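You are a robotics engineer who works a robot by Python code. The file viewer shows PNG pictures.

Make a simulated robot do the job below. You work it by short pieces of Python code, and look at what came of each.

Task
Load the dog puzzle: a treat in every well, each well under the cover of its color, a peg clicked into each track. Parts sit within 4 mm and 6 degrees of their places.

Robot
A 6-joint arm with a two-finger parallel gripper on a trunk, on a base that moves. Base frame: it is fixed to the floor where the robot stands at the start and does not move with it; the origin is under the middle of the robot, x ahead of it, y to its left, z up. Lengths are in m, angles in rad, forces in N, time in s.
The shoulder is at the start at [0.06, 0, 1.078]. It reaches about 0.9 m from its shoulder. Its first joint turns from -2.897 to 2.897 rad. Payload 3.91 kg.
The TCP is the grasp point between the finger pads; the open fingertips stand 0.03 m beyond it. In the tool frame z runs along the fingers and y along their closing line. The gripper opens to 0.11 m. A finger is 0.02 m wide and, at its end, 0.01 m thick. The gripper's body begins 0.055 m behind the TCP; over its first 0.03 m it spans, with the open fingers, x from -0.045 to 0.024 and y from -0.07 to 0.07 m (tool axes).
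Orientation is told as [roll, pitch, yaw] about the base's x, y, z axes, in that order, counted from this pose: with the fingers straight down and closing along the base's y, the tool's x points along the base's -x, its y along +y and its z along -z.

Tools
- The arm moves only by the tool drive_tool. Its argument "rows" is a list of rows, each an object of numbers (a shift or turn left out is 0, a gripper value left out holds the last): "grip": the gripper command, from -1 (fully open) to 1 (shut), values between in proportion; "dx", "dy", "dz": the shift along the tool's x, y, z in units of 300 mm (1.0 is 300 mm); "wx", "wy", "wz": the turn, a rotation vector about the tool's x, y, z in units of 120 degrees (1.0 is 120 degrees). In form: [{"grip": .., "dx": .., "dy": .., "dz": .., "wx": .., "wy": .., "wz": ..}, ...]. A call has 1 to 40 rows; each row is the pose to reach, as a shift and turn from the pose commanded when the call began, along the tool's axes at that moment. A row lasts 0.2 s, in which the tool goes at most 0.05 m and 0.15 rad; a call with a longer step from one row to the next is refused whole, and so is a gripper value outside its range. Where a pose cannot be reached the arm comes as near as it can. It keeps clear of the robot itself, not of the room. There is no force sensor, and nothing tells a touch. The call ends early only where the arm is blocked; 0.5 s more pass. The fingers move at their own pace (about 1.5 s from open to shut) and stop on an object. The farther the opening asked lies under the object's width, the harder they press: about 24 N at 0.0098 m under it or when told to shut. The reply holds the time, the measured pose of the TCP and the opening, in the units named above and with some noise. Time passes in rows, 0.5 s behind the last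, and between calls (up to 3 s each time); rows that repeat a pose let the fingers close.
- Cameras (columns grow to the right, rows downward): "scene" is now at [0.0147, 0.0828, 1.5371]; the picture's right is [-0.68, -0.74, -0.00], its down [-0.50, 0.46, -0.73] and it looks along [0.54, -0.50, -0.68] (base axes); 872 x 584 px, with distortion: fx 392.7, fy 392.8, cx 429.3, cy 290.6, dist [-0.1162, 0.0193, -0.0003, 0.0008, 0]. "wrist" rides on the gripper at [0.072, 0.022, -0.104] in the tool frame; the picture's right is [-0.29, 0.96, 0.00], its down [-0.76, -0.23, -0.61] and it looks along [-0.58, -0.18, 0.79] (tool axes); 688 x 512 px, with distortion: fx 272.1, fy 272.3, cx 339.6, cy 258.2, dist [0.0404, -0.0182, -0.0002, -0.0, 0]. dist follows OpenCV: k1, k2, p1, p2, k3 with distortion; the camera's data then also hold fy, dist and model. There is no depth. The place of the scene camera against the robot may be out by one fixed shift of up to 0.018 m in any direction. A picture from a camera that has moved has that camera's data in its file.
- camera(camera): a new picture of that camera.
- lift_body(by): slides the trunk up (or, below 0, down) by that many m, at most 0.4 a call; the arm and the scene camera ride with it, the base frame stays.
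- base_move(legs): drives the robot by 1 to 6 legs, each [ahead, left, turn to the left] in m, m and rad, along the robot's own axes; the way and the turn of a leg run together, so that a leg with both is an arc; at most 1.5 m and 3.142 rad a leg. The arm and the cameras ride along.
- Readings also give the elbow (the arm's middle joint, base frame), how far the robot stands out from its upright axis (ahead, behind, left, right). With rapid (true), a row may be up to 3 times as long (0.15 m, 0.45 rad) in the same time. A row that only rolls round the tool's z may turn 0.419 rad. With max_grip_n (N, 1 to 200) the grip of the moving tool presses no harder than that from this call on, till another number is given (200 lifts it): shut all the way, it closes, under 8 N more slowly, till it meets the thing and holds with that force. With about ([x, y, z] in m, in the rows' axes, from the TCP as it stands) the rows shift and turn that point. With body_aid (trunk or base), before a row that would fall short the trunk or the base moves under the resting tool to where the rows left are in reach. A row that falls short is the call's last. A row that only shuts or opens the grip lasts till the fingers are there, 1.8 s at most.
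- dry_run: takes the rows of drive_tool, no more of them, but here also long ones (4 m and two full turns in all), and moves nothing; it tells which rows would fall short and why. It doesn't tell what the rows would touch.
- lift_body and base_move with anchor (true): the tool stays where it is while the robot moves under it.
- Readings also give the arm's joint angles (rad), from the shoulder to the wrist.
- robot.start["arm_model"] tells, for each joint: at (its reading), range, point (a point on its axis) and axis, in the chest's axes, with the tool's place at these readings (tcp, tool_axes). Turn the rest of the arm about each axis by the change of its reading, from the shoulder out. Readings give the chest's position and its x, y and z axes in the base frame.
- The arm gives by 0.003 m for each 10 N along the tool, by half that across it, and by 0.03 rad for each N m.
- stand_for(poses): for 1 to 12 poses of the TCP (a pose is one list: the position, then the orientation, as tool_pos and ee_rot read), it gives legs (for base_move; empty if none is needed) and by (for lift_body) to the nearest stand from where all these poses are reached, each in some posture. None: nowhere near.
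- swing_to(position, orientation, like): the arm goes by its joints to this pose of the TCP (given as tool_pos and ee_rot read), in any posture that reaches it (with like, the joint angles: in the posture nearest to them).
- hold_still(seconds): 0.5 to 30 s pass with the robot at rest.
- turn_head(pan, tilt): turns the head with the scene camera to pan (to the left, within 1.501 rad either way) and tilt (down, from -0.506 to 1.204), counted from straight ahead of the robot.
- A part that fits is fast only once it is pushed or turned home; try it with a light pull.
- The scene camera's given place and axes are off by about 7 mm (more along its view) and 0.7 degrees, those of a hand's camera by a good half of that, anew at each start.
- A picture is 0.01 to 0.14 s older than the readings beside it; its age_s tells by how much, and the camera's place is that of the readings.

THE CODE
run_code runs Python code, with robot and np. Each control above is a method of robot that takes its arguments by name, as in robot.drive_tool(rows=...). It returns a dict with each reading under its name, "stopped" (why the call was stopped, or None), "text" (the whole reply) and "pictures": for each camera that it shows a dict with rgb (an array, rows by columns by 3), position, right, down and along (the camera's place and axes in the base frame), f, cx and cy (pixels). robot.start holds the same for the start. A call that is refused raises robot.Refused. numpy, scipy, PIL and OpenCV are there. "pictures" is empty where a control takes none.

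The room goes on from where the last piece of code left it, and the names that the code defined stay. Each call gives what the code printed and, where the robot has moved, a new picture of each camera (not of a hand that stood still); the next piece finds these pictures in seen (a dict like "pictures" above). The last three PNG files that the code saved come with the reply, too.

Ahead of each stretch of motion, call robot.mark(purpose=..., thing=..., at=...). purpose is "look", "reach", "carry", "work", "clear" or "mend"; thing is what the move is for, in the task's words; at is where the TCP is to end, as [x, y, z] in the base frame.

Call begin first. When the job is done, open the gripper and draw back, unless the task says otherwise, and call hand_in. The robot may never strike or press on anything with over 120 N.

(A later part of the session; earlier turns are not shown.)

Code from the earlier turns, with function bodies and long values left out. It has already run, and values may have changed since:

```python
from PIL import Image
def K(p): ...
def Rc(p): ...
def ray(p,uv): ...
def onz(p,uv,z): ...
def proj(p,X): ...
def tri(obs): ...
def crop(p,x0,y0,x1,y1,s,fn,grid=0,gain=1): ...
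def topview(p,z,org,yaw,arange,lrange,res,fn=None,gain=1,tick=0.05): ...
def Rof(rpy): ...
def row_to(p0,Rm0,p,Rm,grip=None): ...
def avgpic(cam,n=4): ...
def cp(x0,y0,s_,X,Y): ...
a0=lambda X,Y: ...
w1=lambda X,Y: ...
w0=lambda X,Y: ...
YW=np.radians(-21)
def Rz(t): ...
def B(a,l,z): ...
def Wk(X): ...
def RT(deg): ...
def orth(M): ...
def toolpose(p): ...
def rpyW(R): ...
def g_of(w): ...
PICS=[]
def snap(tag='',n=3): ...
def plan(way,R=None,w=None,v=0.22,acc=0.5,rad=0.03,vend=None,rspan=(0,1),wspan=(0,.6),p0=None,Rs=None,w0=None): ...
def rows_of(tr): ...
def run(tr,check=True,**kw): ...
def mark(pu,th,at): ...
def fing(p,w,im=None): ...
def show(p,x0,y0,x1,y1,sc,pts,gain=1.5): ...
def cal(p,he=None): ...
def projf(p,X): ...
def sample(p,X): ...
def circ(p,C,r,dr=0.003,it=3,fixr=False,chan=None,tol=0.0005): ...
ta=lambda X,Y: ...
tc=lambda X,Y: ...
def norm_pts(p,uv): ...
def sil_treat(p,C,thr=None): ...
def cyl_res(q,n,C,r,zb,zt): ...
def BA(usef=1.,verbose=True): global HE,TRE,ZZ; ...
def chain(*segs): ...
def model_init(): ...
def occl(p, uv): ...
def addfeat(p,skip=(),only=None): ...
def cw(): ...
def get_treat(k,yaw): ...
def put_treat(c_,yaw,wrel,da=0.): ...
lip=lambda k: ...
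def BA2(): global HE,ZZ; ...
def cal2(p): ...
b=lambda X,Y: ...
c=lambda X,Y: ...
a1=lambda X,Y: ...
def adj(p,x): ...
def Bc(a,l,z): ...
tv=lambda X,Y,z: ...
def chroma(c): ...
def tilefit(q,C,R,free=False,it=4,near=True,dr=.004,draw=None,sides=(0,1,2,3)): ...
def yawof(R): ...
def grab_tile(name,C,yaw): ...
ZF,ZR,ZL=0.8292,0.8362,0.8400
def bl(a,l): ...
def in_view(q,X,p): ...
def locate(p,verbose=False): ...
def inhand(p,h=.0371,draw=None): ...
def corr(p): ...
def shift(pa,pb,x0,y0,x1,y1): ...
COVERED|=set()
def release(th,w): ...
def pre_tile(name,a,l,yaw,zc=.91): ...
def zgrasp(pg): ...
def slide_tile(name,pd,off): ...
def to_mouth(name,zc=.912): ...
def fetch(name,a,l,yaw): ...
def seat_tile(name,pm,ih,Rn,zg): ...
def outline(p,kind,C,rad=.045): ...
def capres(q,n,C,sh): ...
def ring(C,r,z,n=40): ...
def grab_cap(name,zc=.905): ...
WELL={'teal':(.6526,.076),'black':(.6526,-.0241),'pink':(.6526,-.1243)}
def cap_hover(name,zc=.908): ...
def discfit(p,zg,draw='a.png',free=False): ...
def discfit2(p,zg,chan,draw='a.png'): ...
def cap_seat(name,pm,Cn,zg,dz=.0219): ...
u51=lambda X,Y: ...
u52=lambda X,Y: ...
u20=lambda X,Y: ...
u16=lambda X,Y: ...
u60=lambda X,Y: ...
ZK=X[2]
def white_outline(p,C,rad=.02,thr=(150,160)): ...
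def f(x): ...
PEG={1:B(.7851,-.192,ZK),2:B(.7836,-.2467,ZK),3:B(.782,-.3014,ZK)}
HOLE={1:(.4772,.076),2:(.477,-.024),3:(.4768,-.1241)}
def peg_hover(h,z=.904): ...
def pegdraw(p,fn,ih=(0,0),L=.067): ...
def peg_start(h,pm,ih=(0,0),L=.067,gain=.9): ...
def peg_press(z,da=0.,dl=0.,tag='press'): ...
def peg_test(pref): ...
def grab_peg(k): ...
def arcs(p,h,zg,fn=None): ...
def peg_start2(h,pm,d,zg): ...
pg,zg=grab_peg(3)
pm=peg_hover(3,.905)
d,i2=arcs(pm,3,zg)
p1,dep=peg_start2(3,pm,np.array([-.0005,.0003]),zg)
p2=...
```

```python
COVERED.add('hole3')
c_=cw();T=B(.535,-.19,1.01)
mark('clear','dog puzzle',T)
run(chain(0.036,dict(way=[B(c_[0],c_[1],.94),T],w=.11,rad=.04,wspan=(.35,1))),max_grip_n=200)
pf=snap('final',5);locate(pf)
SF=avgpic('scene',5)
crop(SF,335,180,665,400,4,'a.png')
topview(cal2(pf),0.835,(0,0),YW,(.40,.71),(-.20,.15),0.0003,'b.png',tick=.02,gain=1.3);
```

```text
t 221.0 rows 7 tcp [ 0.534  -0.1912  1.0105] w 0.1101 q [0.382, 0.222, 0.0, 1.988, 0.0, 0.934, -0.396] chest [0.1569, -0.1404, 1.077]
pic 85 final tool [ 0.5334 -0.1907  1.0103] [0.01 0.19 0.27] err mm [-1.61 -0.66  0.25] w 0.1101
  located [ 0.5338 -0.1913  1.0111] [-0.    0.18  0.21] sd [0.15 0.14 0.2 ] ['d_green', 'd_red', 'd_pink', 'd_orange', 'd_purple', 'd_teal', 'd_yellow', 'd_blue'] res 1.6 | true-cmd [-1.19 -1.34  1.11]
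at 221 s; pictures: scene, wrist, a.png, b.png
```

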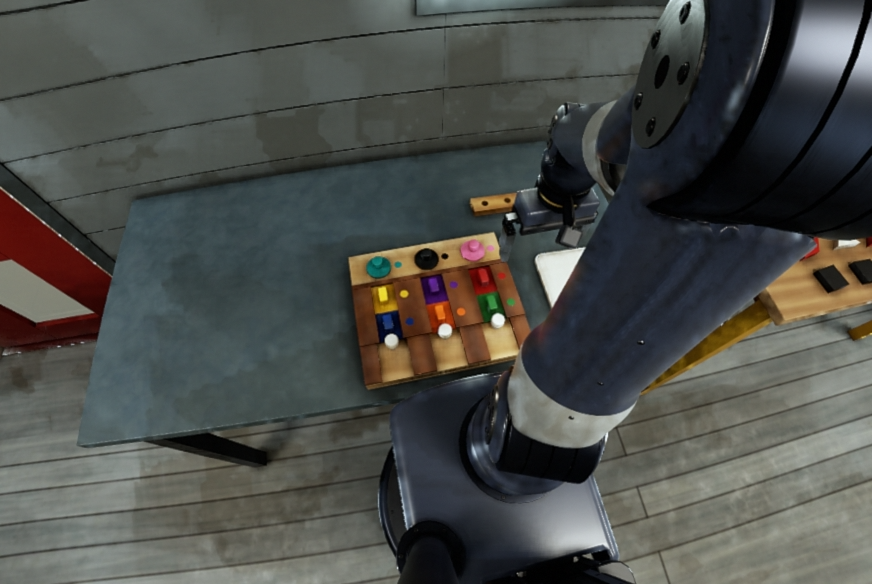

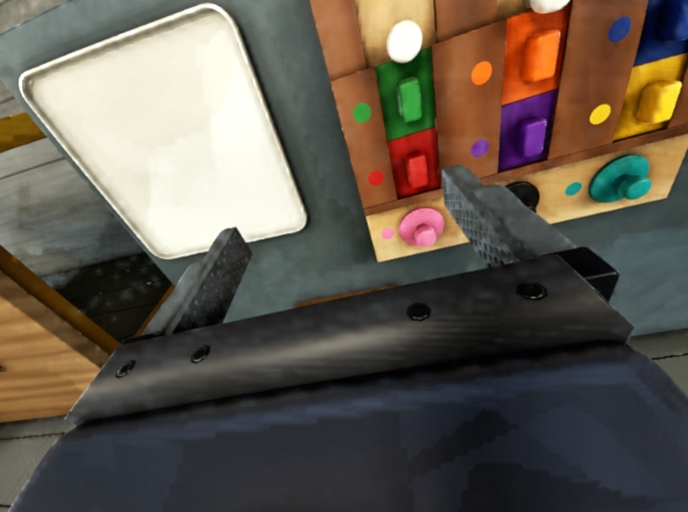

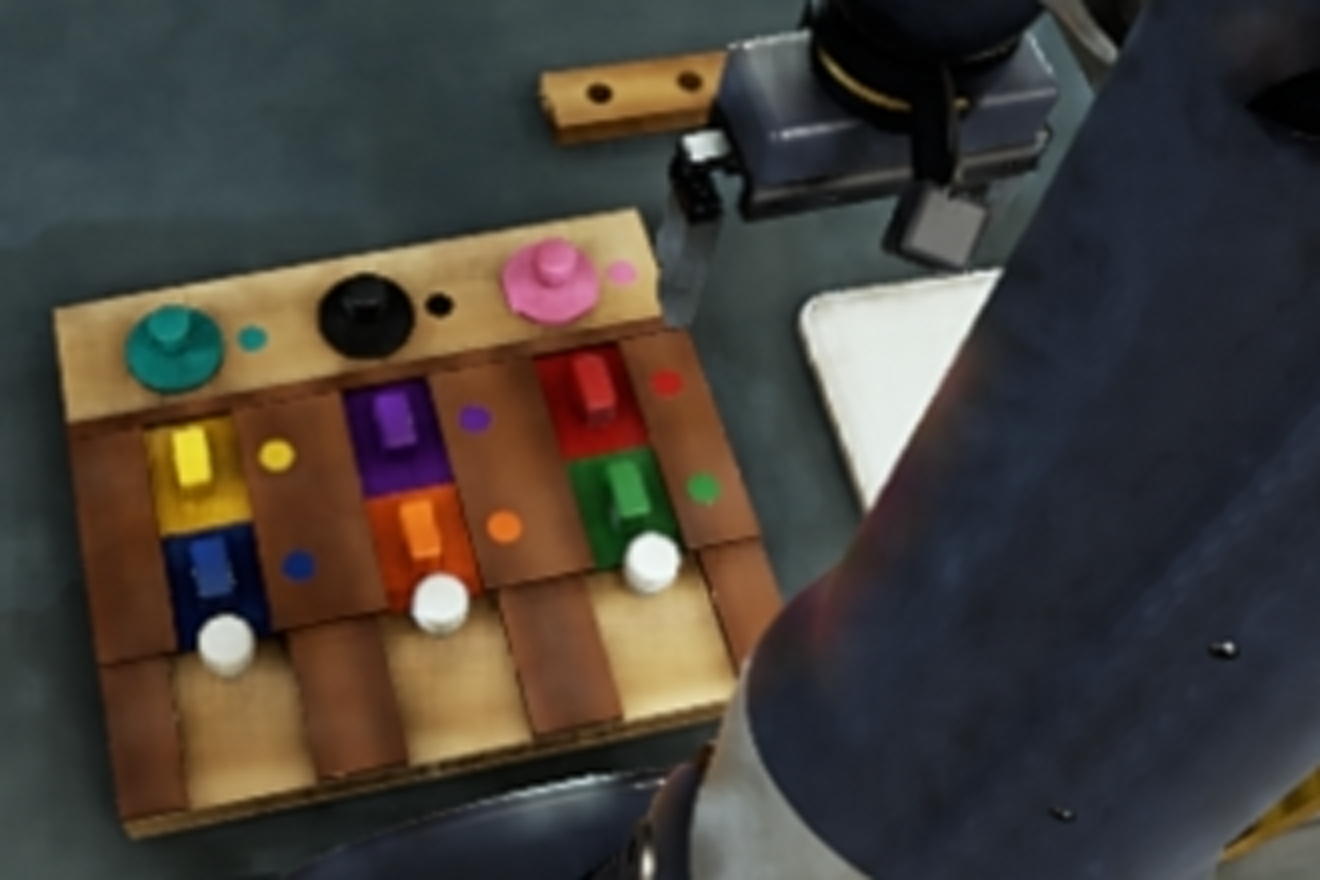

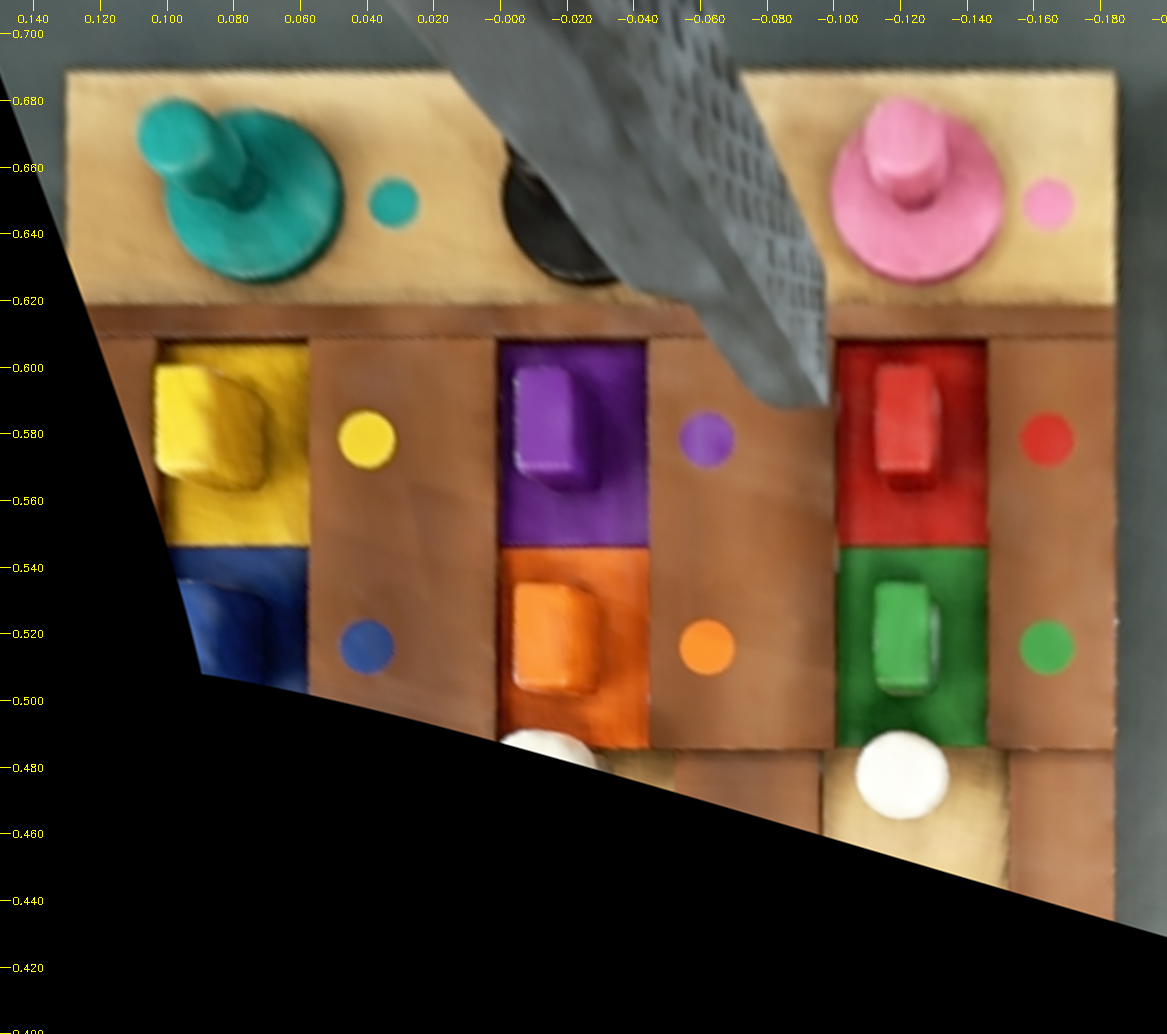

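```python
ims=[]
for p,n in[(pf,'teal'),(pf,'pink'),(PICS[64],'black')]:
    q=cal2(p);C=B(*WELL[n],.84);c0=projf(q,C).astype(int);h=45 if p is pf else 75;x0,y0=c0-h
    im=show(p,x0,y0,x0+2*h,y0+2*h,450//(2*h),projf(q,np.vstack([ring(C,.0255,ZF),ring(C,.0255,ZF+.0045),ring(C,.0105,ZF+.0275,20)])),1.4);ims.append(im)
for p,h_ in[(PICS[78],2),(PICS[84],2),(pf,3)]:
    q=cal2(p);C=B(*HOLE[h_],.85);c0=projf(q,C).astype(int);x0,y0=c0[0]-45,max(0,c0[1]-45)
    ims.append(show(p,x0,y0,x0+90,y0+90,5,projf(q,np.vstack([ring(C,.0115,ZF-.022+.0405,24),ring(C,.0115,ZF-.022+.054,24),ring(C,.0073,ZF,16)])),1.))
Image.fromarray(np.vstack([np.hstack(ims[:3]),np.hstack(ims[3:])])).save('a.png')
```

```text
at 221 s; pictures: a.png
```

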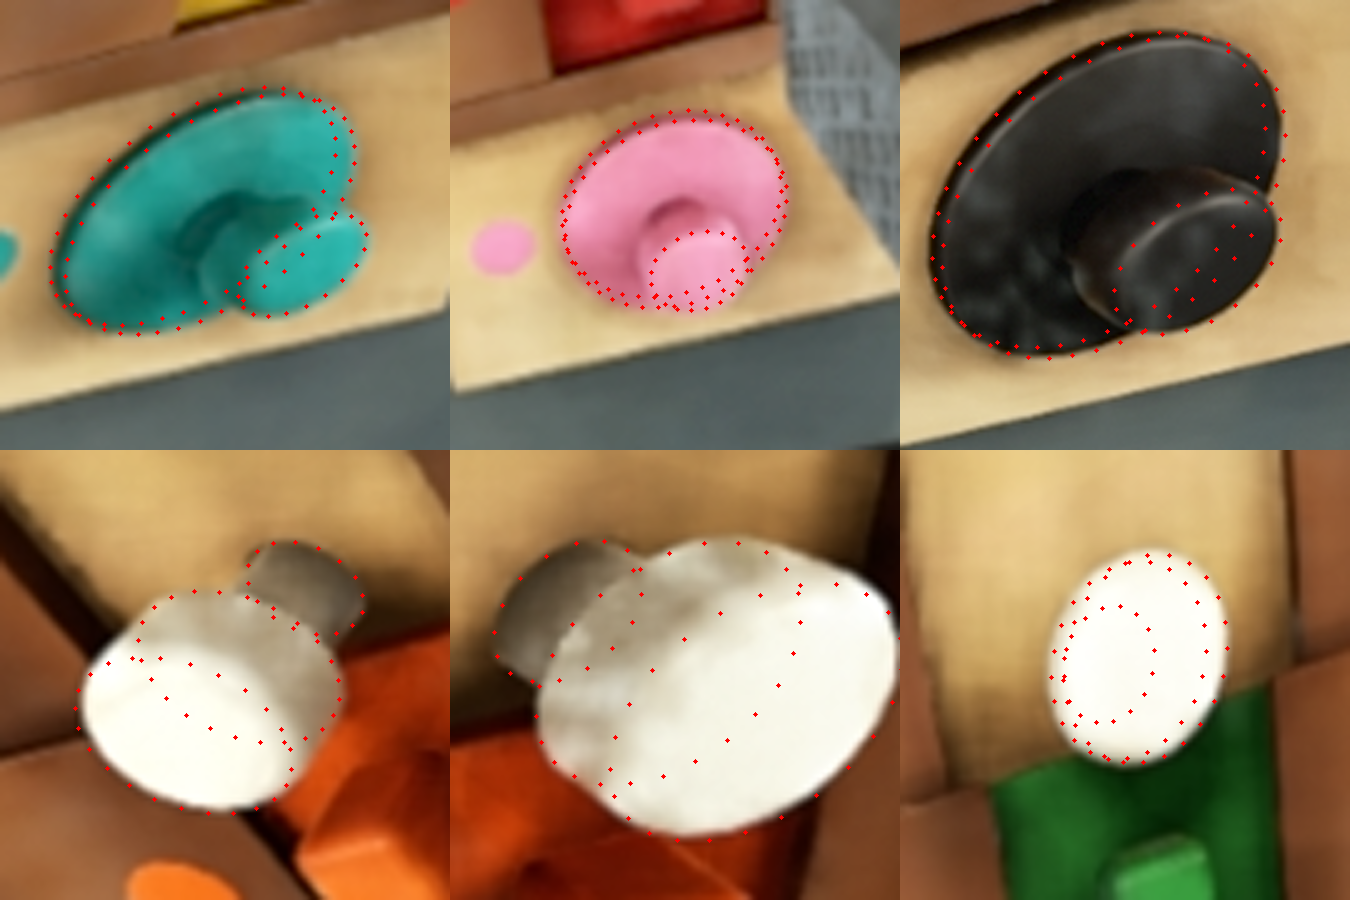

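Request:
hand_in()

```text
Handed in.
```

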